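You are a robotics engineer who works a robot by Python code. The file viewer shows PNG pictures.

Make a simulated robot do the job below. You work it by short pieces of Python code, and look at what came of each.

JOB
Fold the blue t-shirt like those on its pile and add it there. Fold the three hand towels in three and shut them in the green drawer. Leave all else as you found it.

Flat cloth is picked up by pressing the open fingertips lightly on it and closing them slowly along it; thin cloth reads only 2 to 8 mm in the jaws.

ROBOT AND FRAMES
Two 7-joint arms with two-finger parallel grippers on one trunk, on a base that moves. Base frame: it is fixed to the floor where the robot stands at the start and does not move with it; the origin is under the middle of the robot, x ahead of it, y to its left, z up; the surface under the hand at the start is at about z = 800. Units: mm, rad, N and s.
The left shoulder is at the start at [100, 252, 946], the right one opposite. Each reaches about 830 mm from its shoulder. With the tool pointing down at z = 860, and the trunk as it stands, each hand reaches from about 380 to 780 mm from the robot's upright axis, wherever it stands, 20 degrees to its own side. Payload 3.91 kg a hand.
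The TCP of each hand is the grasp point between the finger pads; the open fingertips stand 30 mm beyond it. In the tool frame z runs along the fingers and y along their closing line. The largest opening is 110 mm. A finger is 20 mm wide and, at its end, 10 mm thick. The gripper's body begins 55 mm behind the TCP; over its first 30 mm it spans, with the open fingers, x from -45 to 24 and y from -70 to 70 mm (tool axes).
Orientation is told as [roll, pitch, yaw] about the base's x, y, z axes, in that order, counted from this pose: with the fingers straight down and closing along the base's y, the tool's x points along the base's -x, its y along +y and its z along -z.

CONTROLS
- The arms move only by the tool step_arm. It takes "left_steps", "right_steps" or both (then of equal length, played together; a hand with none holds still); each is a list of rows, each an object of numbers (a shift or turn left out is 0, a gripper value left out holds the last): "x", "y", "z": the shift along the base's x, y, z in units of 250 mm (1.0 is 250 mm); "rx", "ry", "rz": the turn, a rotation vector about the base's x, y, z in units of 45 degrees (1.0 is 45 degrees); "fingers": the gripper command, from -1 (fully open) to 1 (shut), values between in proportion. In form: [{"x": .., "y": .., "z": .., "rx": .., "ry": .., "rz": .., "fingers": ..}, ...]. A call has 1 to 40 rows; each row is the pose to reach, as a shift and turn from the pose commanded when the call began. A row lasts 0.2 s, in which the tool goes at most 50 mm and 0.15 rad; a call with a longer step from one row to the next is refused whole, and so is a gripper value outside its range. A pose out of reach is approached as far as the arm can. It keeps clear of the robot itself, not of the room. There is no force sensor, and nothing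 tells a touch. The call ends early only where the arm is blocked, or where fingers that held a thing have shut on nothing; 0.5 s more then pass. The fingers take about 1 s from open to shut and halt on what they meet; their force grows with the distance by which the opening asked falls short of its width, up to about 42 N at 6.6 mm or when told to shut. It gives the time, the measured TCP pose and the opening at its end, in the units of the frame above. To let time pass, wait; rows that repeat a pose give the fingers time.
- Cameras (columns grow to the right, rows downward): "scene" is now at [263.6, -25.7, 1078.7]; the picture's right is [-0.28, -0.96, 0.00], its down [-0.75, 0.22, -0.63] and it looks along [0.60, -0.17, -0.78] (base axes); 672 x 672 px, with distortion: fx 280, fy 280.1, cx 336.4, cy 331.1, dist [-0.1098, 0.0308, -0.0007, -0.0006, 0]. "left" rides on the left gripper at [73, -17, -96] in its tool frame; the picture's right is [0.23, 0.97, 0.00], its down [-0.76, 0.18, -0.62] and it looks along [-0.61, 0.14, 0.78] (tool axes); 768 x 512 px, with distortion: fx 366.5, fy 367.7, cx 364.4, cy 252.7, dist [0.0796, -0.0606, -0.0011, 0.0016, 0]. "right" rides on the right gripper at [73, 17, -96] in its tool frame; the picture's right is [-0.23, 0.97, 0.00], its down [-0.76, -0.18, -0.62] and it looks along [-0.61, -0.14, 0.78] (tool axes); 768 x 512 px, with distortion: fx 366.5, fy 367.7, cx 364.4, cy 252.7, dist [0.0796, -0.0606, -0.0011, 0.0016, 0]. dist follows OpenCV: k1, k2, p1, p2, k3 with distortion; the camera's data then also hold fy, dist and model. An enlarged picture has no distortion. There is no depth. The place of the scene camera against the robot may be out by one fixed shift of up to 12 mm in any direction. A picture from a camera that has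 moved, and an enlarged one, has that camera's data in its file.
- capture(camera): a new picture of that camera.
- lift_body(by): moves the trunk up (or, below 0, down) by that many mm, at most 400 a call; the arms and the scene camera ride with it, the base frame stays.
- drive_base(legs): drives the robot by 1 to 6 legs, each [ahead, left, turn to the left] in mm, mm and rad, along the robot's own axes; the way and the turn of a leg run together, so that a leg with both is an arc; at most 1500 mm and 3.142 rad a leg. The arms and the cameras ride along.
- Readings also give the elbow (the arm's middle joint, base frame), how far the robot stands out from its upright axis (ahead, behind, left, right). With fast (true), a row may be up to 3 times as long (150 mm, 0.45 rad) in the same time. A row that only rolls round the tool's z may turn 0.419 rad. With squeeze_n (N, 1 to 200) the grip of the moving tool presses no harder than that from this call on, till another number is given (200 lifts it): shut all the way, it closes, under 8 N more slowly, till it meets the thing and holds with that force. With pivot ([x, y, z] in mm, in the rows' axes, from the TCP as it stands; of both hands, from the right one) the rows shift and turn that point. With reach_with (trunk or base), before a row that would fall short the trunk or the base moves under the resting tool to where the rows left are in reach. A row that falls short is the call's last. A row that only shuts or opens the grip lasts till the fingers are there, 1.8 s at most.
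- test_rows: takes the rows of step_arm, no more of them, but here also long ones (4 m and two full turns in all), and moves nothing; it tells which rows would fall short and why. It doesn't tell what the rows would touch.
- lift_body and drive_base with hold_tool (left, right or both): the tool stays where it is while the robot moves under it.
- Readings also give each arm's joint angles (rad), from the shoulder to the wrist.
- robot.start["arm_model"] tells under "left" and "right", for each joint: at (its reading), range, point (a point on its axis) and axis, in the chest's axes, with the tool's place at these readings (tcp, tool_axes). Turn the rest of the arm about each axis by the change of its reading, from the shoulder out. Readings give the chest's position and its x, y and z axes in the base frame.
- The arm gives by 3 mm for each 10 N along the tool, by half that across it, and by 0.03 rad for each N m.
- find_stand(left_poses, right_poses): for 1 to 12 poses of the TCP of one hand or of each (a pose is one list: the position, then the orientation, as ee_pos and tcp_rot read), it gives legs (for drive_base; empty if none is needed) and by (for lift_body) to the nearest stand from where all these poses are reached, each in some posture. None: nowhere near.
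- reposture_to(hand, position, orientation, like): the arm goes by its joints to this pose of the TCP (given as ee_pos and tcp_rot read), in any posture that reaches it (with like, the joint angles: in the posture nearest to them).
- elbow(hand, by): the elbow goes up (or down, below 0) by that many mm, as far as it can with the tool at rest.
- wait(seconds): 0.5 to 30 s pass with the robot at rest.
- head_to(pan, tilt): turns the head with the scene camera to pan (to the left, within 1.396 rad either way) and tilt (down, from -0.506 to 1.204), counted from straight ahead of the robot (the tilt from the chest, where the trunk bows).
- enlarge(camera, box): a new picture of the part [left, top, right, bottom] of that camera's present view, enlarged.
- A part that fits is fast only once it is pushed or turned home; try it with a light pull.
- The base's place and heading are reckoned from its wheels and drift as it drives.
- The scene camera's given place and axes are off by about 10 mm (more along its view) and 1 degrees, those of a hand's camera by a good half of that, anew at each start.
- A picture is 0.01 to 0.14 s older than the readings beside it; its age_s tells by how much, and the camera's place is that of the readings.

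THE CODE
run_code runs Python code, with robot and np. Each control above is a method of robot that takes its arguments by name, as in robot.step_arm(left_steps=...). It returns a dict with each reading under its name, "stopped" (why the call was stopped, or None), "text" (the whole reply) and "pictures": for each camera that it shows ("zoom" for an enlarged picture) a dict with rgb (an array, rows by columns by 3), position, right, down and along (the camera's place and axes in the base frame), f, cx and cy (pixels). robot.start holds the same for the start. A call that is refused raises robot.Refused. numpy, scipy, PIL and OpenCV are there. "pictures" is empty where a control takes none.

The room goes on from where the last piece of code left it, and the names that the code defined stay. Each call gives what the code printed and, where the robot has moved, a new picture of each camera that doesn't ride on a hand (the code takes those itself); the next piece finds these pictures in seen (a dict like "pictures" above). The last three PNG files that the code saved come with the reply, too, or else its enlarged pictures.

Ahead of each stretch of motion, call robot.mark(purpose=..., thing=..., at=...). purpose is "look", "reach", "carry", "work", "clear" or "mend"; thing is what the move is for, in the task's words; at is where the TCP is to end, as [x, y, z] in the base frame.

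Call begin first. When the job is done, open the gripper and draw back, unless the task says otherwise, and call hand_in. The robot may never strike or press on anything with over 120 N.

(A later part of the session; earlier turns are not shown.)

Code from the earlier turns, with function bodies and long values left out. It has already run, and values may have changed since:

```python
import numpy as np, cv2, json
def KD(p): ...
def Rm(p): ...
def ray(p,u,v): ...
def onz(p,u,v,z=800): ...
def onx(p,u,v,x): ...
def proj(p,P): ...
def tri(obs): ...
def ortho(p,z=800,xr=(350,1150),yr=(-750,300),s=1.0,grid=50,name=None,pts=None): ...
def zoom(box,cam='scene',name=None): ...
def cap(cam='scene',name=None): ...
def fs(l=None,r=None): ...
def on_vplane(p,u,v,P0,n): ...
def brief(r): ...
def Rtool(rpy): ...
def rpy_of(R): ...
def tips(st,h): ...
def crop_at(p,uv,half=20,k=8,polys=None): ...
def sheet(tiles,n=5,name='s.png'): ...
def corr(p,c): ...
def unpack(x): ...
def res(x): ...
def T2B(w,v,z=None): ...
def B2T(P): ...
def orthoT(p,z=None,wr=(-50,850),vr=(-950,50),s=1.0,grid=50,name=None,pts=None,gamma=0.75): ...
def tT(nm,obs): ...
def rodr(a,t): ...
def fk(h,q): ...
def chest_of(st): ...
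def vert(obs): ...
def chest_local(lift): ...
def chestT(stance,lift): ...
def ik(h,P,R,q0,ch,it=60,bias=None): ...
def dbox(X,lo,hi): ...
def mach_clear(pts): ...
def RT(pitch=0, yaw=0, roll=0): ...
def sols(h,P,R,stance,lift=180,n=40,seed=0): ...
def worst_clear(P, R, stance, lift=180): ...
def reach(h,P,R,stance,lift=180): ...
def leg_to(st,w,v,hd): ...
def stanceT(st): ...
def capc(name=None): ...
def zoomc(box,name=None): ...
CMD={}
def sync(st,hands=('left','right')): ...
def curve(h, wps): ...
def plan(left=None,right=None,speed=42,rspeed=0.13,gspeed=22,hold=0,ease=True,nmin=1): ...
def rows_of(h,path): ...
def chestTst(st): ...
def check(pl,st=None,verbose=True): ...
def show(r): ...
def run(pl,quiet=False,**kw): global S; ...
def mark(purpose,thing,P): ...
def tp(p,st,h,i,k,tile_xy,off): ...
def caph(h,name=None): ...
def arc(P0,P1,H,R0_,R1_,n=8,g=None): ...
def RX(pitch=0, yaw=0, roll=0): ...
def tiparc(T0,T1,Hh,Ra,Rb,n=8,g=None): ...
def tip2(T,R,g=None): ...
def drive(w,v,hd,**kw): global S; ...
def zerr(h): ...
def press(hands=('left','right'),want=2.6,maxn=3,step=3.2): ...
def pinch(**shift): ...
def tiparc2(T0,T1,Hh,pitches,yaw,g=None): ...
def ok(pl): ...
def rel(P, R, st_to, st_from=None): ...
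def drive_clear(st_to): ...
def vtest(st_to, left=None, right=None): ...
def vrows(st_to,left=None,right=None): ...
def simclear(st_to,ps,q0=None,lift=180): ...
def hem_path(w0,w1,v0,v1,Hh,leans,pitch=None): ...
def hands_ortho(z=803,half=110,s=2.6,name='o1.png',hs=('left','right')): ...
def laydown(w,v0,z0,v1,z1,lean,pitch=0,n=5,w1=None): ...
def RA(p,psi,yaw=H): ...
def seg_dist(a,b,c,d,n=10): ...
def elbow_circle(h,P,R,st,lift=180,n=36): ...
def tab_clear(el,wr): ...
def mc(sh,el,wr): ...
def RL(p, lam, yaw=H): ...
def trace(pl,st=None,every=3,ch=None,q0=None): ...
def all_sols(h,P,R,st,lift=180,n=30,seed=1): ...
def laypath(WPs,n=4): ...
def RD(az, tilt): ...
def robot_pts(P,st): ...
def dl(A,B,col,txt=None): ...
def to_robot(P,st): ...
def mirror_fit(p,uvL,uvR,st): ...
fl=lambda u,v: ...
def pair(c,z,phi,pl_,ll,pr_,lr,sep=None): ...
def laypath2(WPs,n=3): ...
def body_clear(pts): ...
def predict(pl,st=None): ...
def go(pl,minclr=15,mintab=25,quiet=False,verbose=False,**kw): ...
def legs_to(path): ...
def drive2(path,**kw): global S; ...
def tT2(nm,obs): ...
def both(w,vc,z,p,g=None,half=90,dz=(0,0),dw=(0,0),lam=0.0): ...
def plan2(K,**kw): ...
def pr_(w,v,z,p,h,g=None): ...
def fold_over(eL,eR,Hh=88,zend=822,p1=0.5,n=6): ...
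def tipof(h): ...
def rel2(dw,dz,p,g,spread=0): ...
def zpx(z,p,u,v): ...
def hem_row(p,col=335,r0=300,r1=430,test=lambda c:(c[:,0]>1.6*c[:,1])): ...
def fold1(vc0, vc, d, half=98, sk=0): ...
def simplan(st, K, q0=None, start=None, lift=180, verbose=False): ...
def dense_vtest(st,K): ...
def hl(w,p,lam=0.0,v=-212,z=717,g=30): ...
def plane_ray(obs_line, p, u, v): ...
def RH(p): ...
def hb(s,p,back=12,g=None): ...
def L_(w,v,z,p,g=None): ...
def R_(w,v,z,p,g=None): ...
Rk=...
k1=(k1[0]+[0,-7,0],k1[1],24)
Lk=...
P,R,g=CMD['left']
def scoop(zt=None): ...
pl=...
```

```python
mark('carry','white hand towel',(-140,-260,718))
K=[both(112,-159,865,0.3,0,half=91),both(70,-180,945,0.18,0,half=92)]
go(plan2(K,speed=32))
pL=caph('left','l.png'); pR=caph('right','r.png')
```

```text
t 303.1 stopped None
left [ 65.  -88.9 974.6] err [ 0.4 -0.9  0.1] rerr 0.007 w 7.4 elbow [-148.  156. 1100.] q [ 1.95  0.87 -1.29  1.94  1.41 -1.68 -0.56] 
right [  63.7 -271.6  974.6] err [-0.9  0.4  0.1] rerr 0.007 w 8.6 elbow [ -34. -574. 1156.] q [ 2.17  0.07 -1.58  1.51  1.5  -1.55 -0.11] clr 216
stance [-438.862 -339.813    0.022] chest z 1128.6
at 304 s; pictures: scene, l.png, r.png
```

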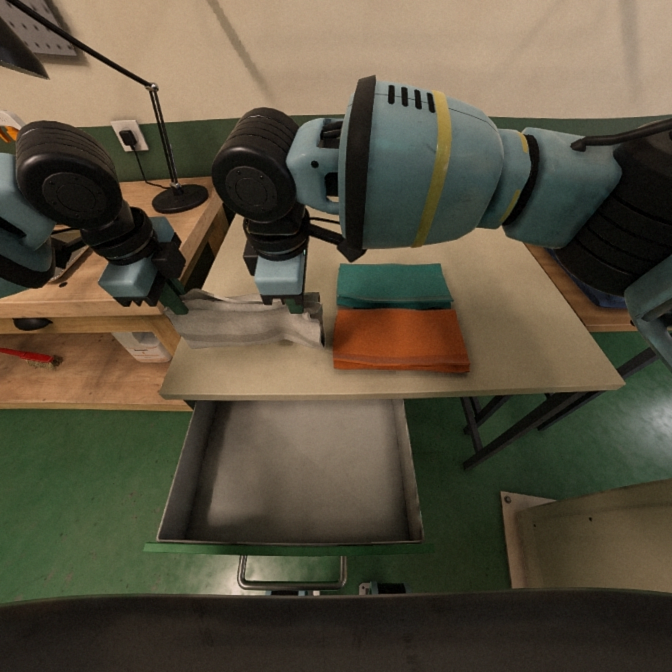

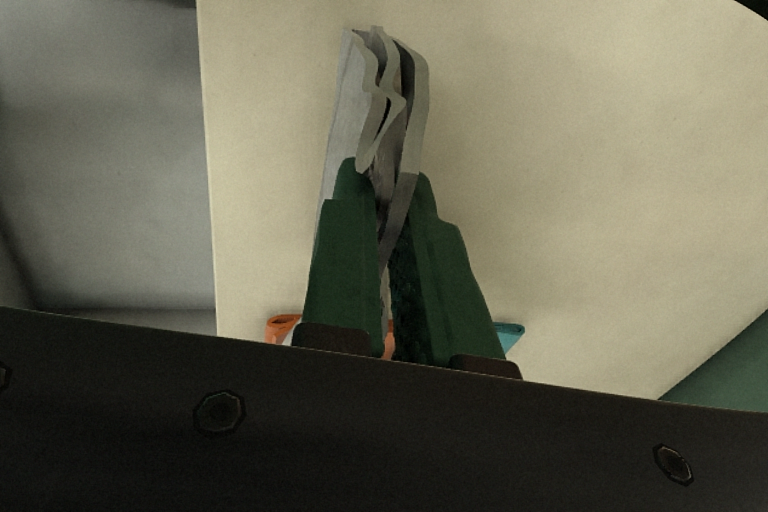

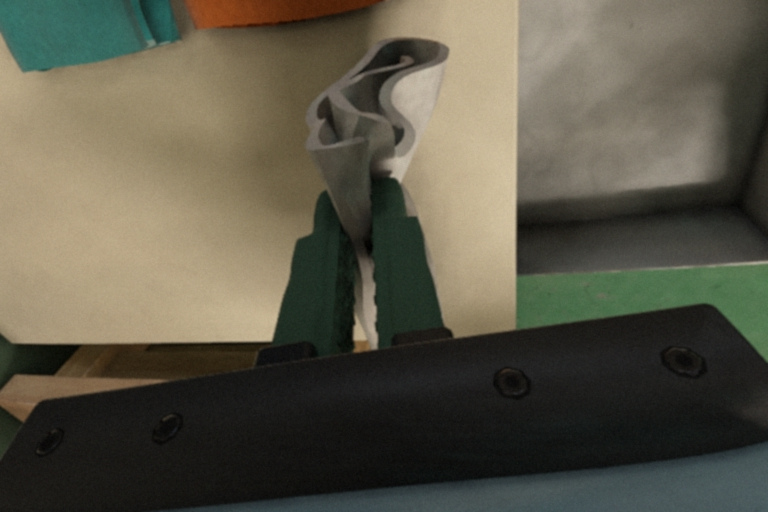

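```python
pR=caph('right','r.png'); pL=caph('left'); z1=zoomc([150,240,350,400],'z1.png')
```

```text
at 306 s; pictures: r.png, z1.png
```

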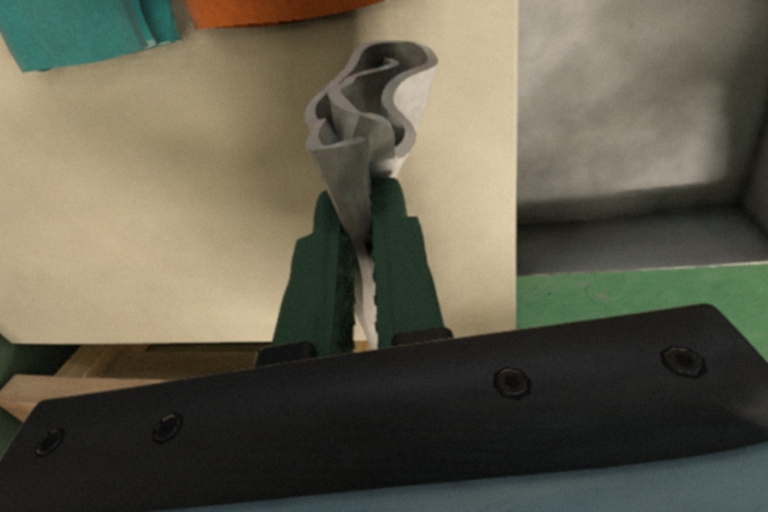

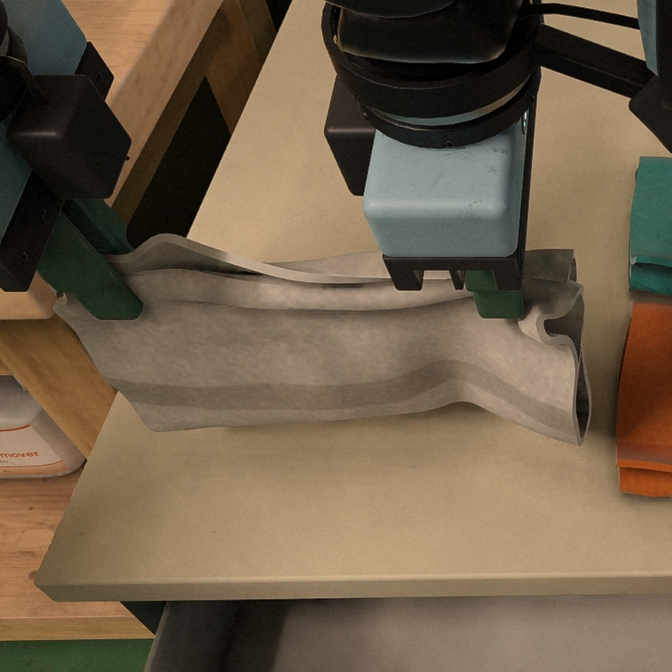

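```python
vd=-260
def lay_keys(zf,half=92,vc=vd):
    # zf: height of what the towel is laid on
    return [both(-45,vc+12,935,0.15,0,half=half),both(-58,vc,zf+205,0.25,0,half=half),both(-32,vc,zf+128,0.48,0,half=half),both(-72,vc,zf+85,0.45,0,half=half),both(-122,vc,zf+32,0.3,0,half=half)]
pl=plan2(lay_keys(662),speed=30)
print(predict(pl),ok(pl))
def body_corner(pl):
    out=[]
    for P,R,g in pl['left']:
        c=[P-55*R[:,2]+s*70*R[:,1] for s in (-1,1)]; c.sort(key=lambda a:a[0]); T=P+30*R[:,2]
        out.append((T[[0,2]].round().tolist(),c[0][[0,2]].round().tolist(),c[1][[0,2]].round().tolist()))
    return out
for o in body_corner(pl): print(o)
```

```text
{'left': {'n': 16, 'mach': 688, 'table': 154, 'err': 0, 'elbow': [-184.0, 135.0, 960.0], 'q': [1.42, 0.79, -1.79, 2.36, 0.46, -1.49, 0.11]}, 'right': {'n': 16, 'mach': 215, 'table': 136, 'err': 0, 'elbow': [-52.0, -611.0, 1005.0], 'q': [1.76, 0.17, -2.08, 2.12, 0.75, -1.46, 0.62]}} (True, 'every row is in reach')
([56.0, 945.0], [-28.0, 1016.0], [110.0, 1041.0])
([29.0, 944.0], [-55.0, 1016.0], [83.0, 1040.0])
([0.0, 943.0], [-83.0, 1015.0], [55.0, 1038.0])
([-23.0, 940.0], [-106.0, 1013.0], [32.0, 1035.0])
([-40.0, 937.0], [-122.0, 1010.0], [16.0, 1031.0])
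([-50.0, 928.0], [-133.0, 999.0], [5.0, 1023.0])
([-56.0, 898.0], [-143.0, 966.0], [-6.0, 995.0])
([-58.0, 865.0], [-147.0, 930.0], [-12.0, 965.0])
([-49.0, 837.0], [-143.0, 894.0], [-11.0, 940.0])
([-37.0, 809.0], [-136.0, 859.0], [-8.0, 915.0])
([-33.0, 785.0], [-134.0, 828.0], [-10.0, 893.0])
([-52.0, 764.0], [-153.0, 808.0], [-28.0, 871.0])
([-76.0, 743.0], [-176.0, 790.0], [-49.0, 849.0])
([-97.0, 721.0], [-193.0, 774.0], [-63.0, 825.0])
([-114.0, 703.0], [-207.0, 761.0], [-75.0, 806.0])
([-122.0, 694.0], [-214.0, 755.0], [-80.0, 796.0])
at 306 s; pictures: scene
```

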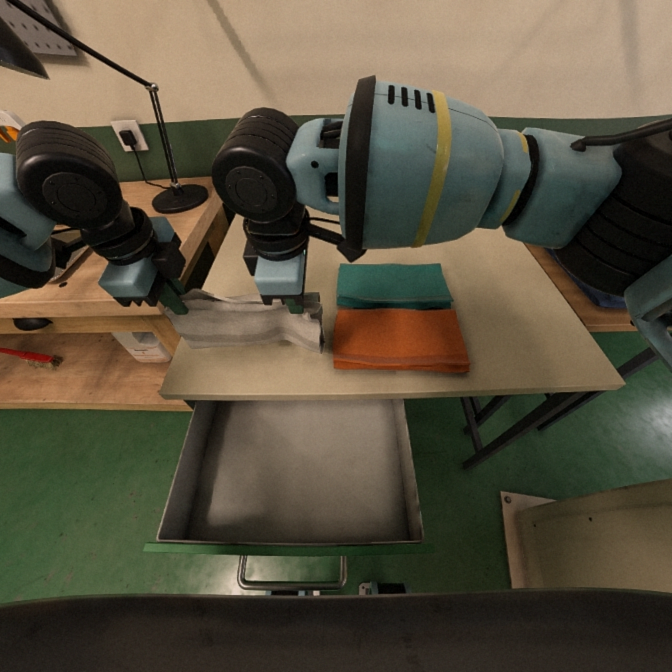

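```python
K=[both(15,-198,948,0.16,0,half=92)]+lay_keys(662)
go(plan2(K,speed=30))
pL=caph('left','l.png'); pR=caph('right','r.png')
```

```text
t 309.8 stopped None
left [-129.8 -168.2  723.3] err [ 1.1 -0.2  0.6] rerr 0.012 w 7.4 elbow [-185.  136.  959.] q [ 1.42  0.79 -1.78  2.37  0.45 -1.49  0.11] 
right [-130.  -351.7  723.3] err [0.9 0.3 0.6] rerr 0.013 w 8.5 elbow [ -53. -612. 1003.] q [ 1.76  0.17 -2.07  2.12  0.74 -1.47  0.61] clr 217
stance [-438.862 -339.813    0.022] chest z 1127.5
at 310 s; pictures: scene, l.png, r.png
```

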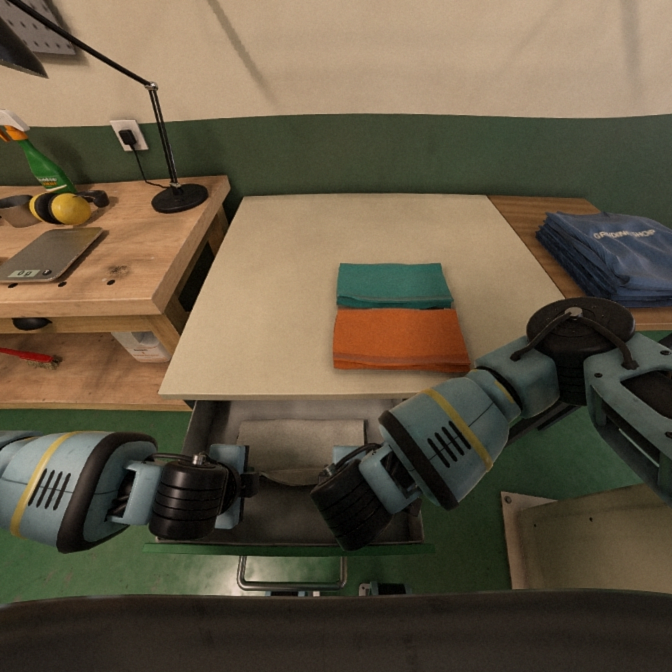

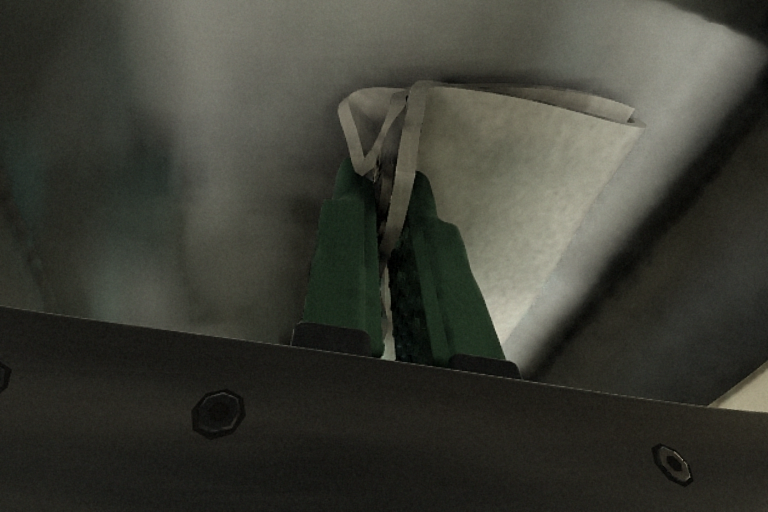

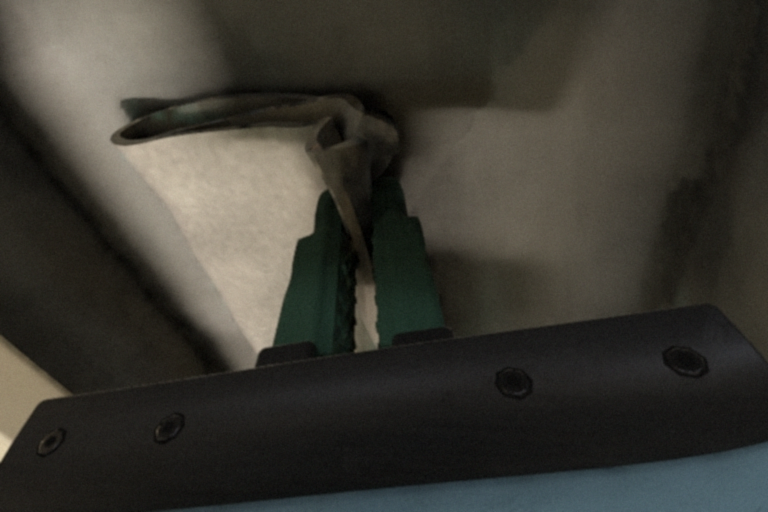

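```python
z1=zoomc([200,380,420,540],'z1.png')
```

```text
at 312 s; pictures: z1.png
```

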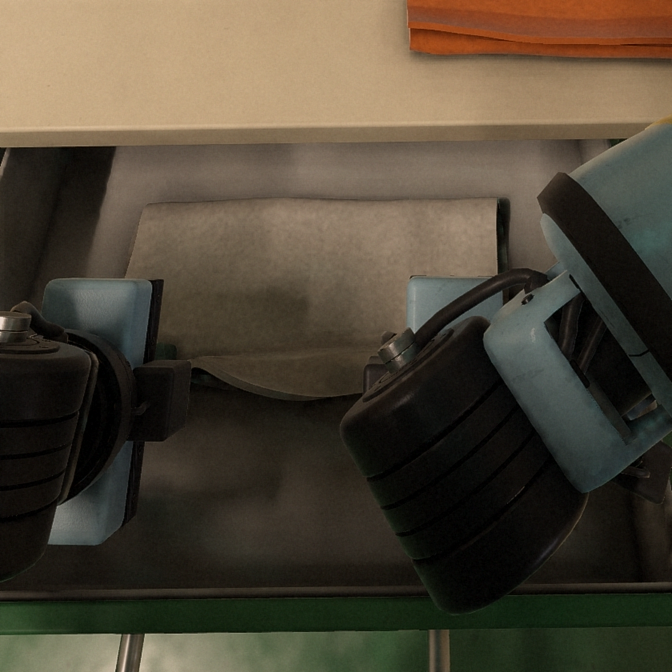

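```python
tT2('far L',[(z1,146,205),(pL,644,125)]); tT2('far R',[(z1,498,198),(pR,113,140)])
for z in (650,665,680): print(z,B2T(onz(z1,146,205,z)).round(),B2T(onz(pL,644,125,z)).round(),'|',B2T(onz(z1,498,198,z)).round(),B2T(onz(pR,113,140,z)).round())
```

```text
far L [ -14. -135.  691.] [1.3 1.3]
far R [  -5. -386.  687.] [2.4 2.4]
650 [   2. -119.  650.] [  47. -148.  650.] | [  10. -391.  650.] [  47. -371.  650.]
665 [  -4. -125.  665.] [  24. -144.  665.] | [   4. -390.  665.] [  25. -376.  665.]
680 [  -9. -130.  680.] [   1. -139.  680.] | [  -1. -389.  680.] [   4. -381.  680.]
at 312 s; pictures: none, as the robot has not moved
```

```python
def rel_keys(zf,vc=vd):
    return [both(-127,vc,zf+24,0.24,30,half=92),both(-140,vc,zf+55,0.09,38,half=92),both(-128,vc-8,zf+125,0.06,46,half=92)]
mark('clear','white hand towel',(-130,-268,830))
K=rel_keys(675)+[both(-40,-370,865,0.12,54,half=91),both(61,-452,848,0.17,54,half=91,dw=(2,-2))]
pl=plan2(K,speed=40,gspeed=15)
n=[i for i,(P,R,g) in enumerate(pl['left']) if P[2]>820][0]+1
go(pl,verbose=True)
hands_ortho(z=812,half=80,s=3.8)
z1=zoomc([150,380,450,560],'z1.png')
```

```text
{'left': {'n': 14, 'mach': 546, 'table': 131, 'err': 0, 'elbow': [-52.0, -63.0, 1048.0], 'q': [1.85, 0.13, -1.47, 1.58, 1.19, -1.62, -0.17]}, 'right': {'n': 14, 'mach': 63, 'table': 135, 'err': 0, 'elbow': [-118.0, -813.0, 1117.0], 'q': [2.09, 0.85, -1.76, 2.01, 1.34, -1.35, -0.35]}}
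t 315.3 stopped None
left [  58.7 -361.4  876.9] err [ 0.8 -0.4 -0.7] rerr 0.006 w 54.2 elbow [ -52.  -65. 1049.] q [ 1.85  0.13 -1.47  1.58  1.19 -1.62 -0.18] 
right [  54.1 -543.4  877.1] err [ 0.2 -0.4 -0.5] rerr 0.001 w 53.8 elbow [-119. -814. 1114.] q [ 2.07  0.85 -1.74  2.01  1.34 -1.35 -0.35] clr 62
stance [-438.862 -339.813    0.022] chest z 1127.9
at 315 s; pictures: scene, o1.png, z1.png
```

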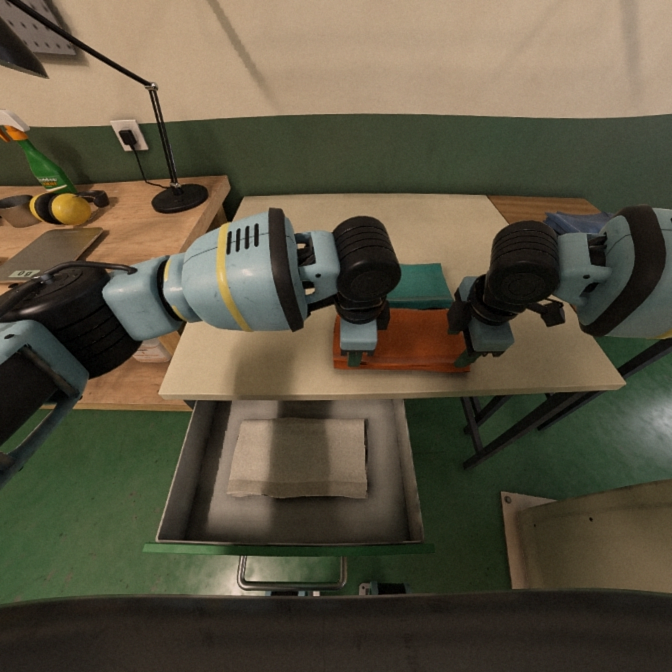

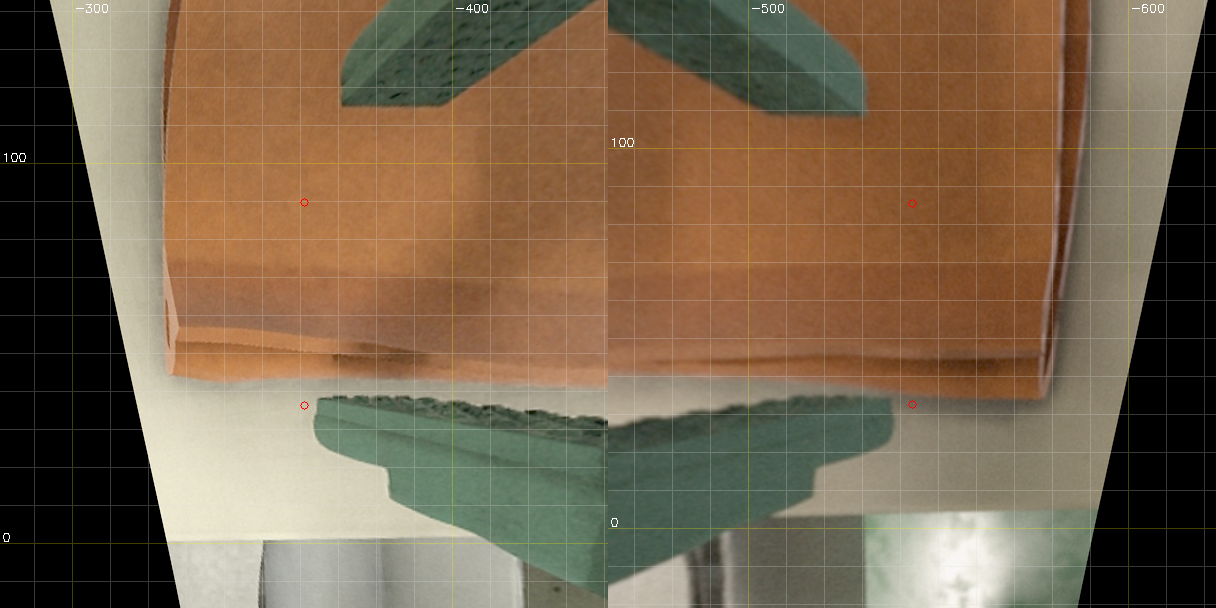

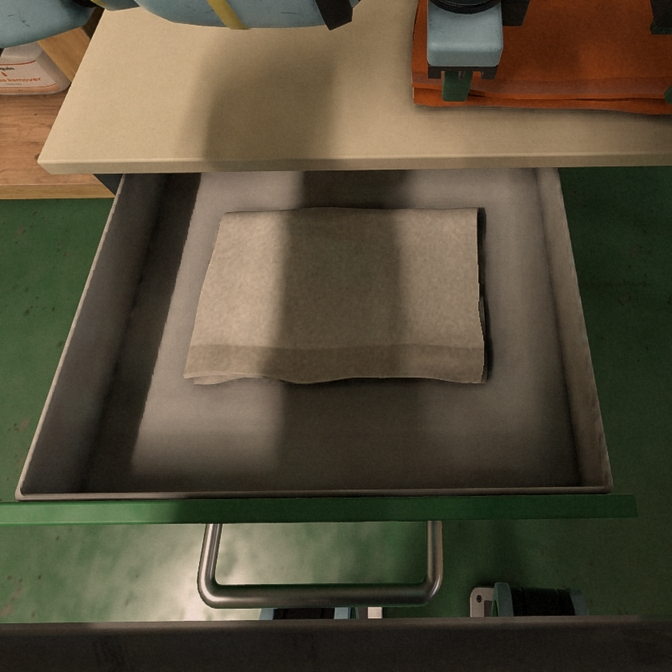

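```python
mark('reach','orange hand towel',(55,-452,830))
pl=plan(left=[L_(63,-361,815,0.17,54),L_(63,-361,800.5,0.17,54)],right=[R_(56,-543,815,0.17,54),R_(56,-543,799.5,0.17,54)],speed=20,hold=1)
go(pl,quiet=True)
press(want=2.2)
go(scoop())
pL=caph('left','l.png'); pR=caph('right','r.png')
```

```text
press {'left': (834.1, np.float64(4.0)), 'right': (832.1, np.float64(3.0))}
t 318.7 stopped None
left [  71.6 -362.8  832.7] err [-1.6 -1.8  4.7] rerr 0.009 w 10.8 elbow [ -57.  -60. 1029.] q [ 1.79  0.14 -1.59  1.62  0.92 -1.49 -0.08] 
right [  64.6 -542.7  830.9] err [-1.6  0.3  3.9] rerr 0.007 w 10.0 elbow [-123. -817. 1089.] q [ 1.97  0.86 -1.82  2.06  0.99 -1.22 -0.21] clr 56
stance [-438.862 -339.813    0.022] chest z 1128.3
at 319 s; pictures: scene, l.png, r.png
```

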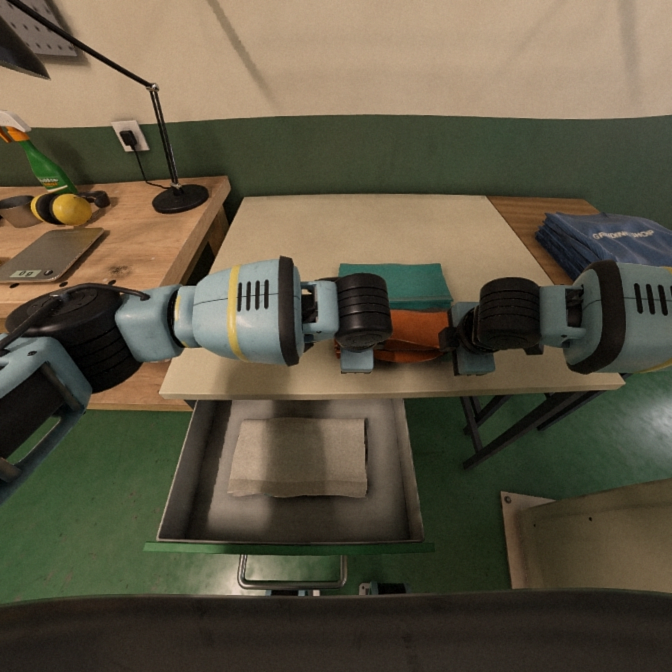

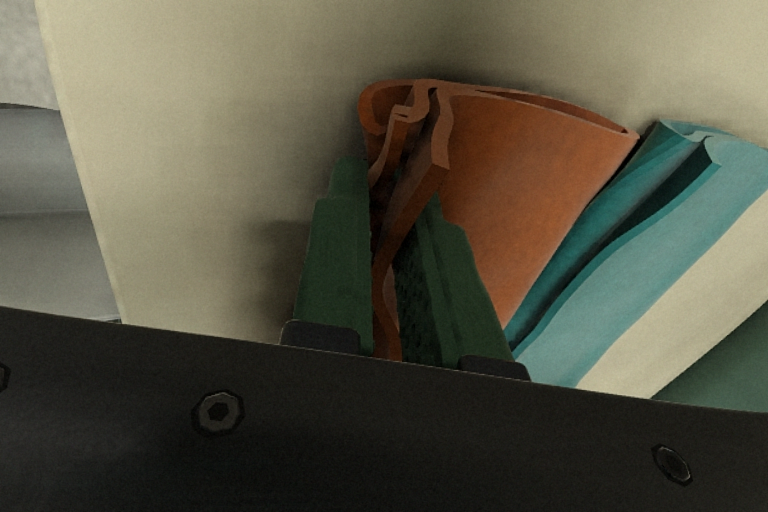

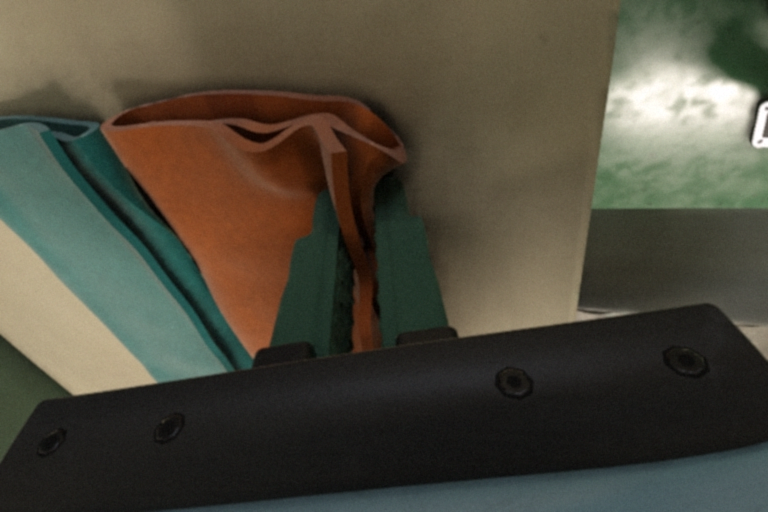

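```python
mark('carry','orange hand towel',(-130,-260,740))
K=[both(84,-450,865,0.3,0,half=91,dw=(2,-2)),both(50,-405,945,0.18,0,half=92)]
go(plan2(K,speed=32),verbose=True)
pL=caph('left','l.png'); pR=caph('right','r.png')
```

```text
{'left': {'n': 7, 'mach': 540, 'table': 136, 'err': 0, 'elbow': [-53.0, -18.0, 1097.0], 'q': [1.98, 0.26, -1.34, 1.76, 1.34, -1.76, -0.15]}, 'right': {'n': 7, 'mach': 59, 'table': 159, 'err': 0, 'elbow': [-100.0, -785.0, 1162.0], 'q': [2.23, 0.74, -1.64, 2.02, 1.53, -1.51, -0.26]}}
t 321.1 stopped None
left [  44.8 -313.3  974.9] err [ 0.1 -0.3  0.4] rerr 0.004 w 8.2 elbow [ -52.  -18. 1097.] q [ 1.98  0.26 -1.34  1.77  1.34 -1.76 -0.15] 
right [  44.3 -496.6  974.8] err [-0.3  0.4  0.3] rerr 0.008 w 9.1 elbow [ -99. -787. 1160.] q [ 2.23  0.75 -1.63  2.03  1.52 -1.51 -0.26] clr 95
stance [-438.862 -339.813    0.022] chest z 1128.3
at 322 s; pictures: scene, l.png, r.png
```

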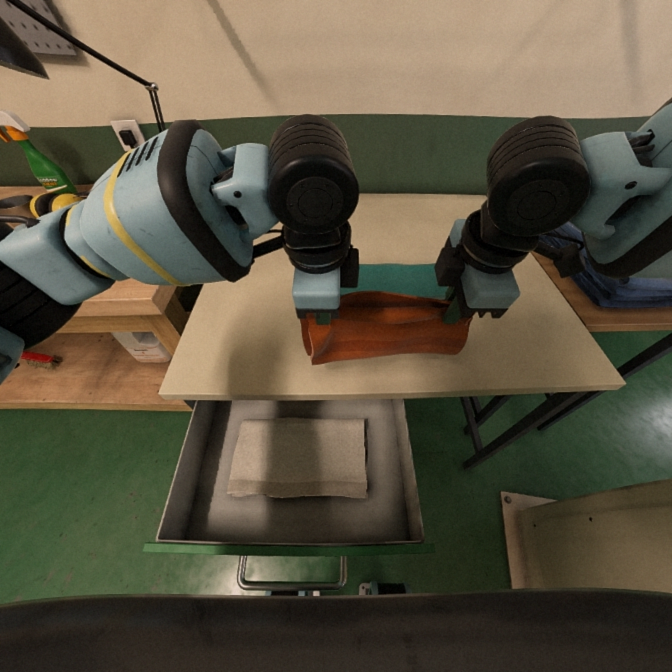

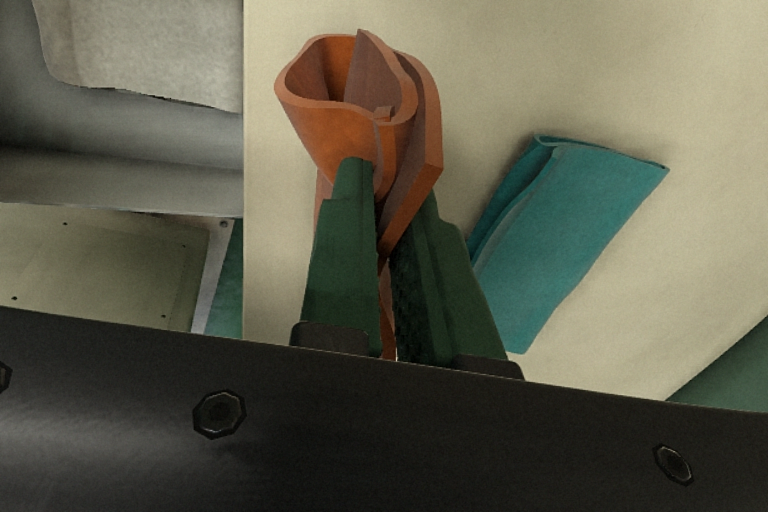

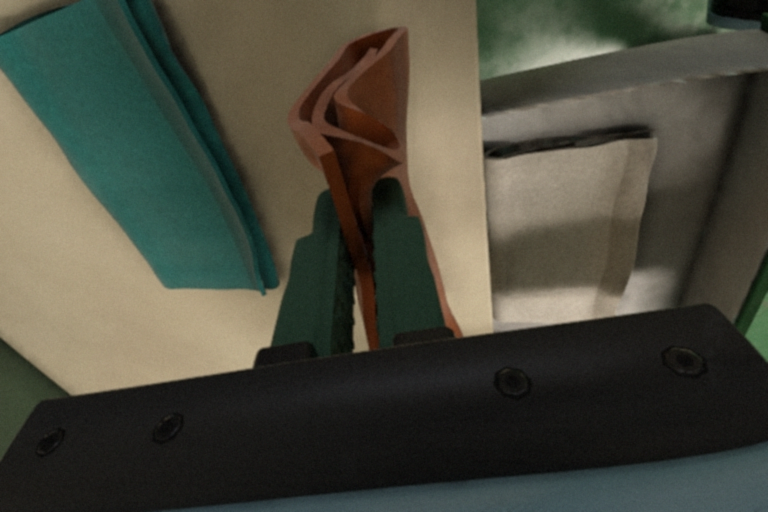

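```python
K=[both(10,-335,945,0.16,0,half=92),both(-48,-275,930,0.15,0,half=92),both(-60,vd,880,0.25,0,half=93),both(-36,vd,808,0.48,0,half=93),both(-72,vd,765,0.45,0,half=93),both(-123,vd,713,0.32,0,half=93)]
go(plan2(K,speed=30),verbose=True)
pL=caph('left','l.png'); pR=caph('right','r.png'); z1=zoomc([200,380,420,540],'z1.png')
```

```text
{'left': {'n': 16, 'mach': 595, 'table': 166, 'err': 0, 'elbow': [-188.0, 139.0, 960.0], 'q': [1.4, 0.81, -1.74, 2.42, 0.46, -1.54, 0.09]}, 'right': {'n': 16, 'mach': 105, 'table': 152, 'err': 0, 'elbow': [-44.0, -602.0, 1029.0], 'q': [1.84, 0.14, -2.1, 2.17, 0.79, -1.46, 0.68]}}
t 326.8 stopped None
left [-133.  -167.4  741.9] err [-0.6 -0.4  0.4] rerr 0.009 w 8.1 elbow [-183.  139.  965.] q [ 1.44  0.8  -1.78  2.43  0.46 -1.53  0.12] 
right [-132.2 -352.3  742.2] err [0.2 0.7 0.7] rerr 0.01 w 9.0 elbow [ -44. -601. 1029.] q [ 1.84  0.14 -2.1   2.17  0.78 -1.46  0.69] clr 217
stance [-438.862 -339.813    0.022] chest z 1127.4
at 327 s; pictures: scene, l.png, r.png, z1.png
```

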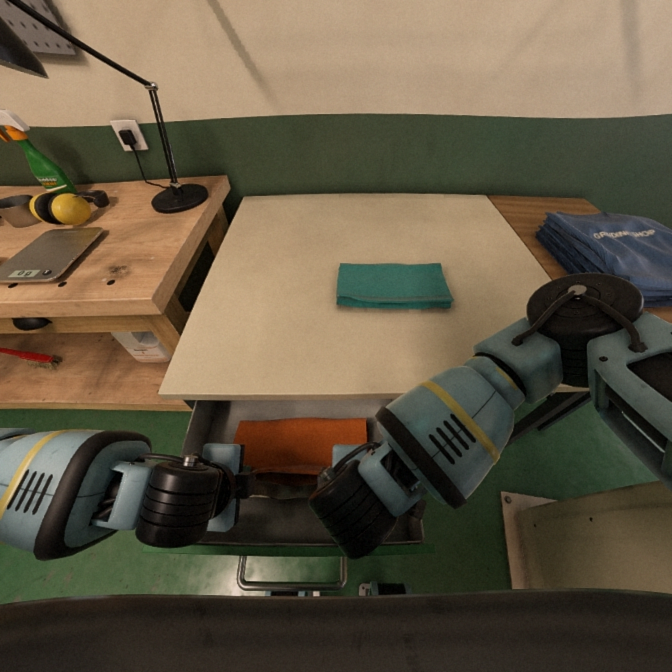

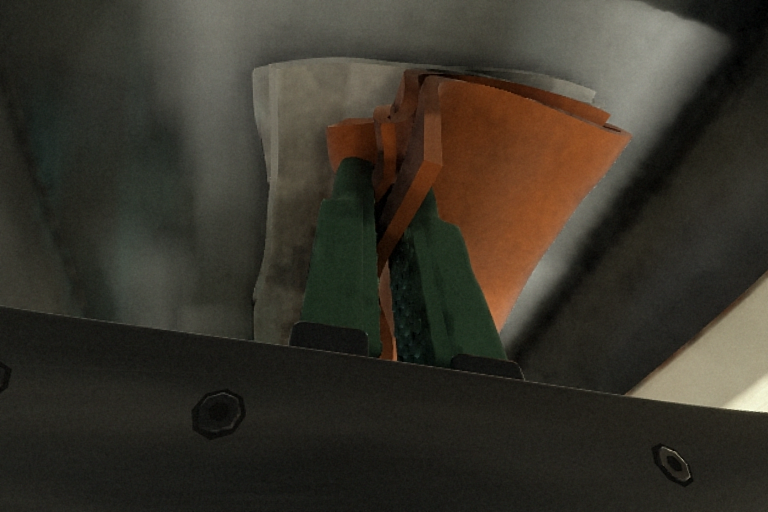

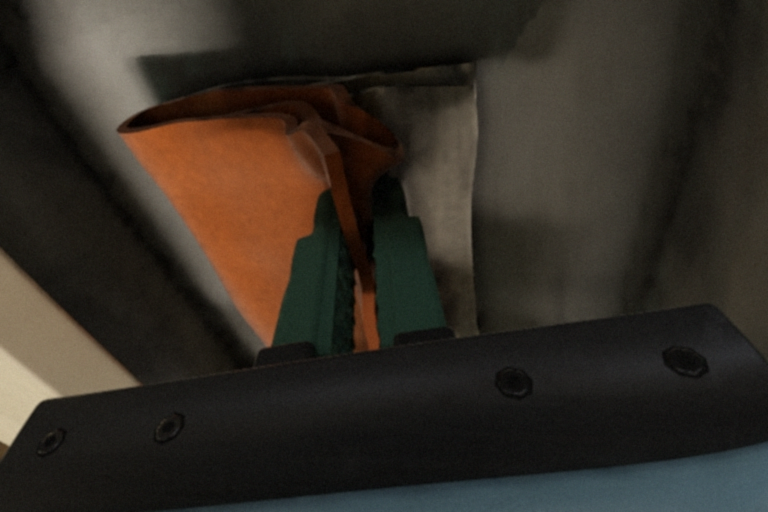

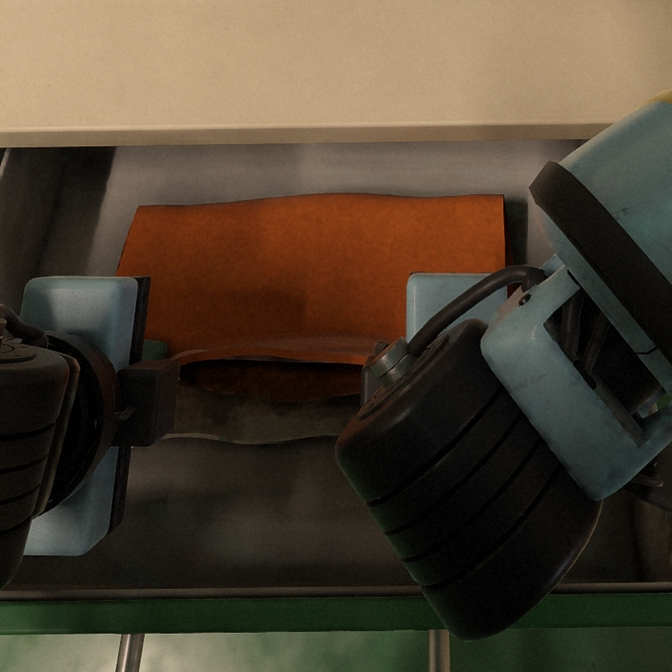

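```python
mark('clear','orange hand towel',(-135,-268,840))
K=[both(-129,vd,716,0.27,30,half=93),both(-147,vd,742,0.1,38,half=93),both(-135,vd-8,812,0.06,46,half=92),both(-20,-350,880,0.12,54,half=91),both(150,-440,872,0.17,54,half=92),both(226,-458,848,0.17,54,half=93,dw=(2,-2))]
pl=plan2(K,speed=42,gspeed=15)
go(pl,verbose=True)
hands_ortho(z=812,half=80,s=3.8)
z1=zoomc([150,380,450,560],'z1.png')
```

```text
{'left': {'n': 17, 'mach': 591, 'table': 141, 'err': 0, 'elbow': [-64.0, -191.0, 1081.0], 'q': [1.94, -0.26, -1.43, 0.47, 1.25, -1.41, -0.86]}, 'right': {'n': 17, 'mach': 111, 'table': 152, 'err': 0, 'elbow': [-62.0, -727.0, 1114.0], 'q': [2.07, 0.54, -1.75, 1.24, 1.52, -1.28, -0.83]}}
t 330.8 stopped None
left [ 223.  -364.8  877.2] err [ 0.1  0.2 -0.4] rerr 0.003 w 54.3 elbow [ -65. -194. 1081.] q [ 1.93 -0.27 -1.4   0.44  1.22 -1.41 -0.88] 
right [ 218.9 -550.7  877.9] err [-0.   0.3  0.3] rerr 0.003 w 53.9 elbow [ -62. -728. 1112.] q [ 2.06  0.54 -1.73  1.24  1.51 -1.29 -0.83] clr 161
stance [-438.962 -339.804    0.022] chest z 1127.6
at 331 s; pictures: scene, o1.png, z1.png
```

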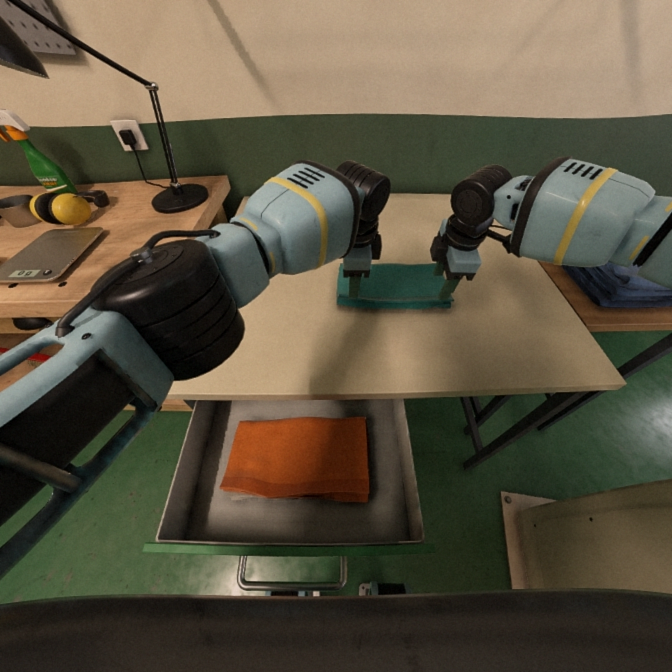

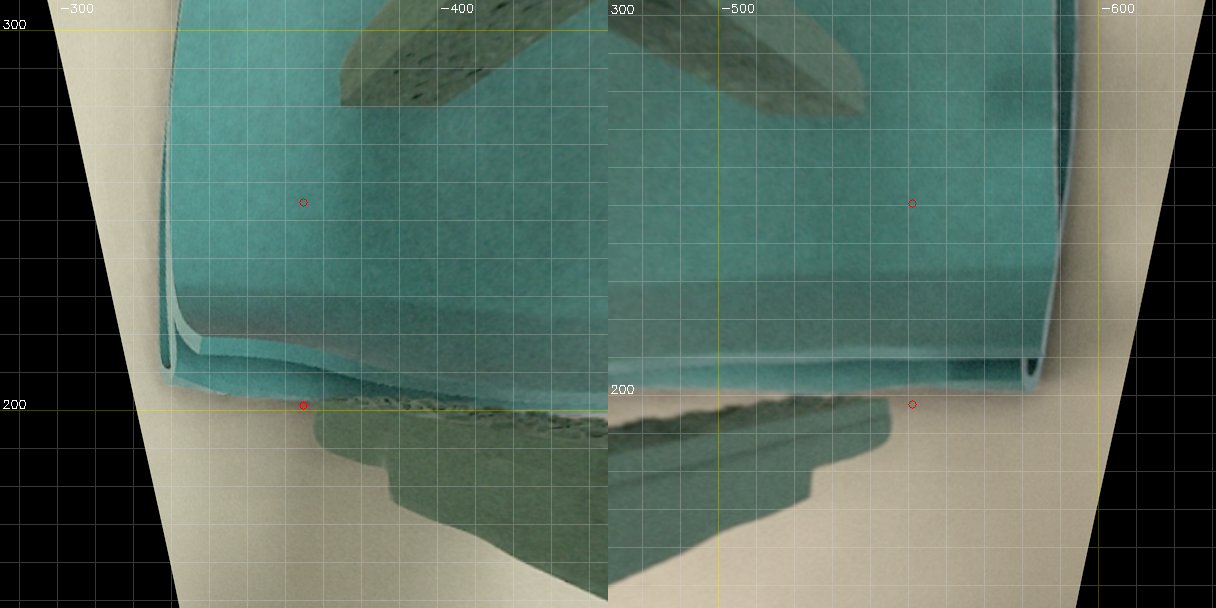

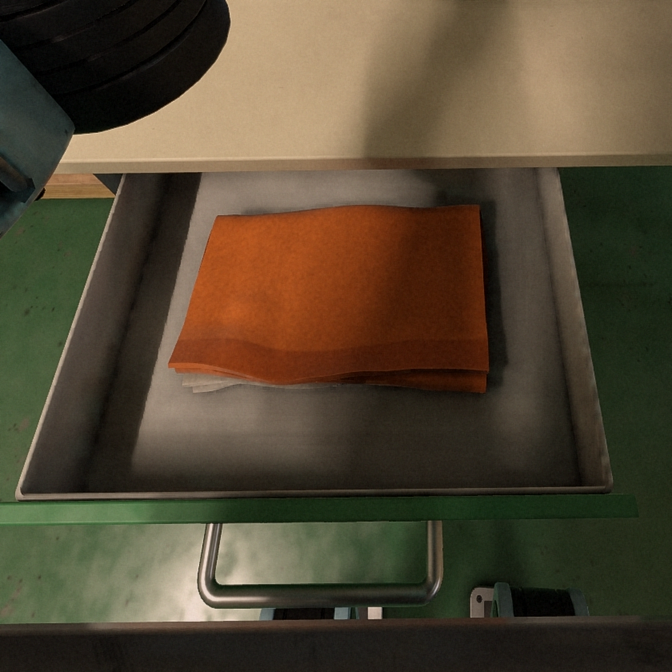

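```python
mark('reach','teal hand towel',(218,-456,830))
pl=plan(left=[L_(222,-362,820,0.19,54),L_(222,-362,801,0.19,54)],right=[R_(222,-550,820,0.17,54),R_(222,-550,799.5,0.17,54)],speed=20,hold=1)
go(pl,quiet=True,verbose=True)
press(want=2.2)
hands_ortho(z=805,half=60,s=4.5)
go(scoop())
pL=caph('left','l.png'); pR=caph('right','r.png')
```

```text
{'left': {'n': 5, 'mach': 616, 'table': 158, 'err': 0, 'elbow': [-64.0, -177.0, 1052.0], 'q': [1.85, -0.22, -1.44, 0.56, 1.17, -1.34, -0.81]}, 'right': {'n': 5, 'mach': 162, 'table': 157, 'err': 0, 'elbow': [-61.0, -722.0, 1088.0], 'q': [1.99, 0.53, -1.76, 1.21, 1.47, -1.21, -0.82]}}
press {'left': (831.2, np.float64(2.1)), 'right': (830.5, np.float64(2.2))}
t 334.7 stopped None
left [ 231.7 -363.4  830.5] err [-0.5 -1.4  3.4] rerr 0.003 w 8.3 elbow [ -60. -155. 1048.] q [ 1.84 -0.14 -1.53  0.72  1.08 -1.22 -0.65] 
right [ 231.7 -548.9  829.6] err [-0.4  1.1  3.4] rerr 0.005 w 9.2 elbow [ -68. -736. 1088.] q [ 1.99  0.57 -1.79  1.32  1.27 -1.04 -0.68] clr 151
stance [-438.862 -339.813    0.022] chest z 1127.7
at 335 s; pictures: scene, o1.png, l.png, r.png
```

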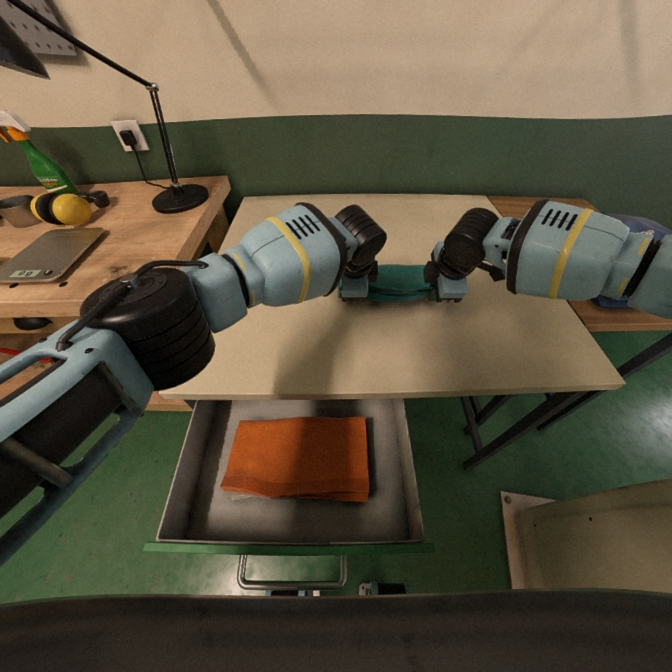

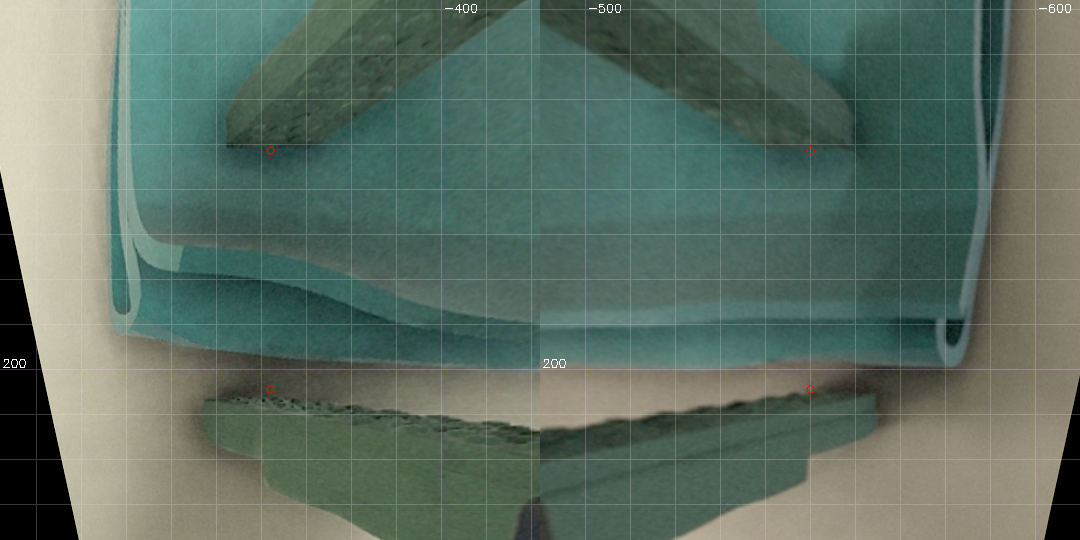

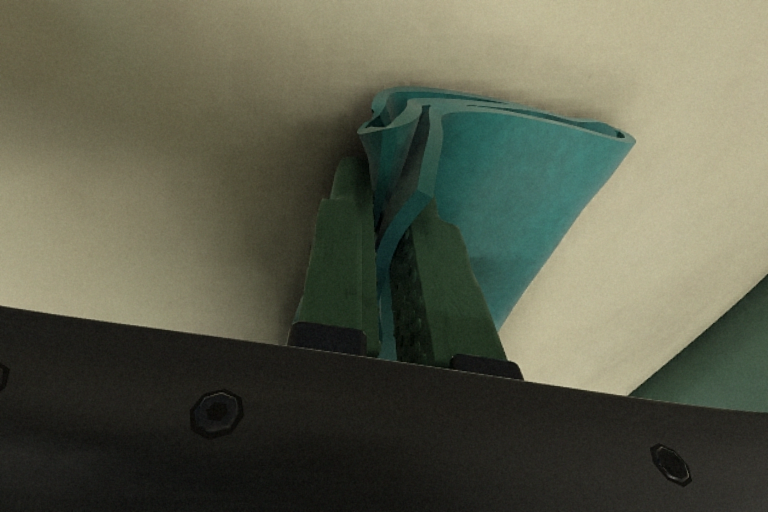

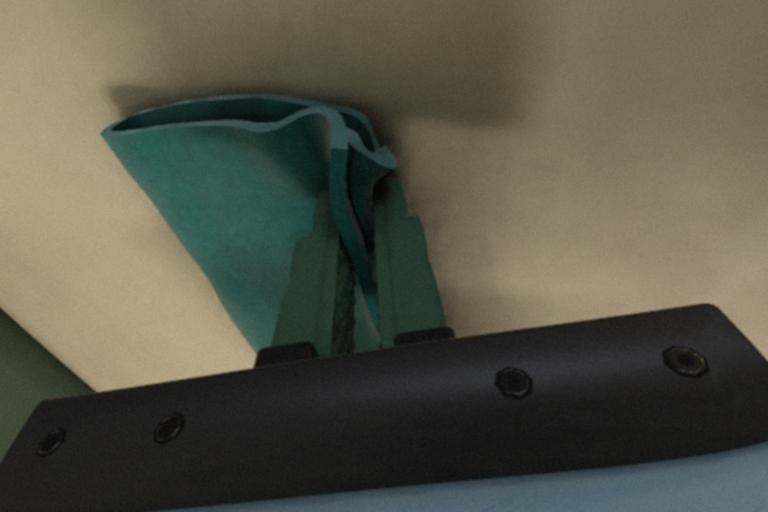

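```python
mark('carry','teal hand towel',(-130,-260,758))
K=[both(232,-452,865,0.32,0,half=94),both(165,-415,942,0.22,0,half=94),both(60,-350,948,0.18,0,half=94)]
go(plan2(K,speed=34),verbose=True)
pL=caph('left','l.png'); pR=caph('right','r.png'); z1=zoomc([150,380,450,560])
tT2('or far R',[(z1,480,205),(pR,0,0)]) if False else None
```

```text
{'left': {'n': 11, 'mach': 607, 'table': 159, 'err': 0, 'elbow': [-68.0, 33.0, 1101.0], 'q': [1.99, 0.42, -1.34, 1.83, 1.38, -1.74, -0.23]}, 'right': {'n': 11, 'mach': 138, 'table': 159, 'err': 0, 'elbow': [-74.0, -738.0, 1176.0], 'q': [2.27, 0.58, -1.68, 1.92, 1.56, -1.48, -0.2]}}
t 337.4 stopped None
left [  55.2 -256.4  976.9] err [ 0.6 -0.4 -0.6] rerr 0.007 w 8.0 elbow [ -66.   34. 1102.] q [ 1.99  0.43 -1.35  1.84  1.37 -1.74 -0.23] 
right [  54.3 -443.9  977.4] err [-0.4  0.1 -0.1] rerr 0.01 w 8.6 elbow [ -73. -739. 1179.] q [ 2.28  0.58 -1.69  1.93  1.56 -1.47 -0.19] clr 149
stance [-438.862 -339.813    0.022] chest z 1128.4
at 338 s; pictures: scene, l.png, r.png
```

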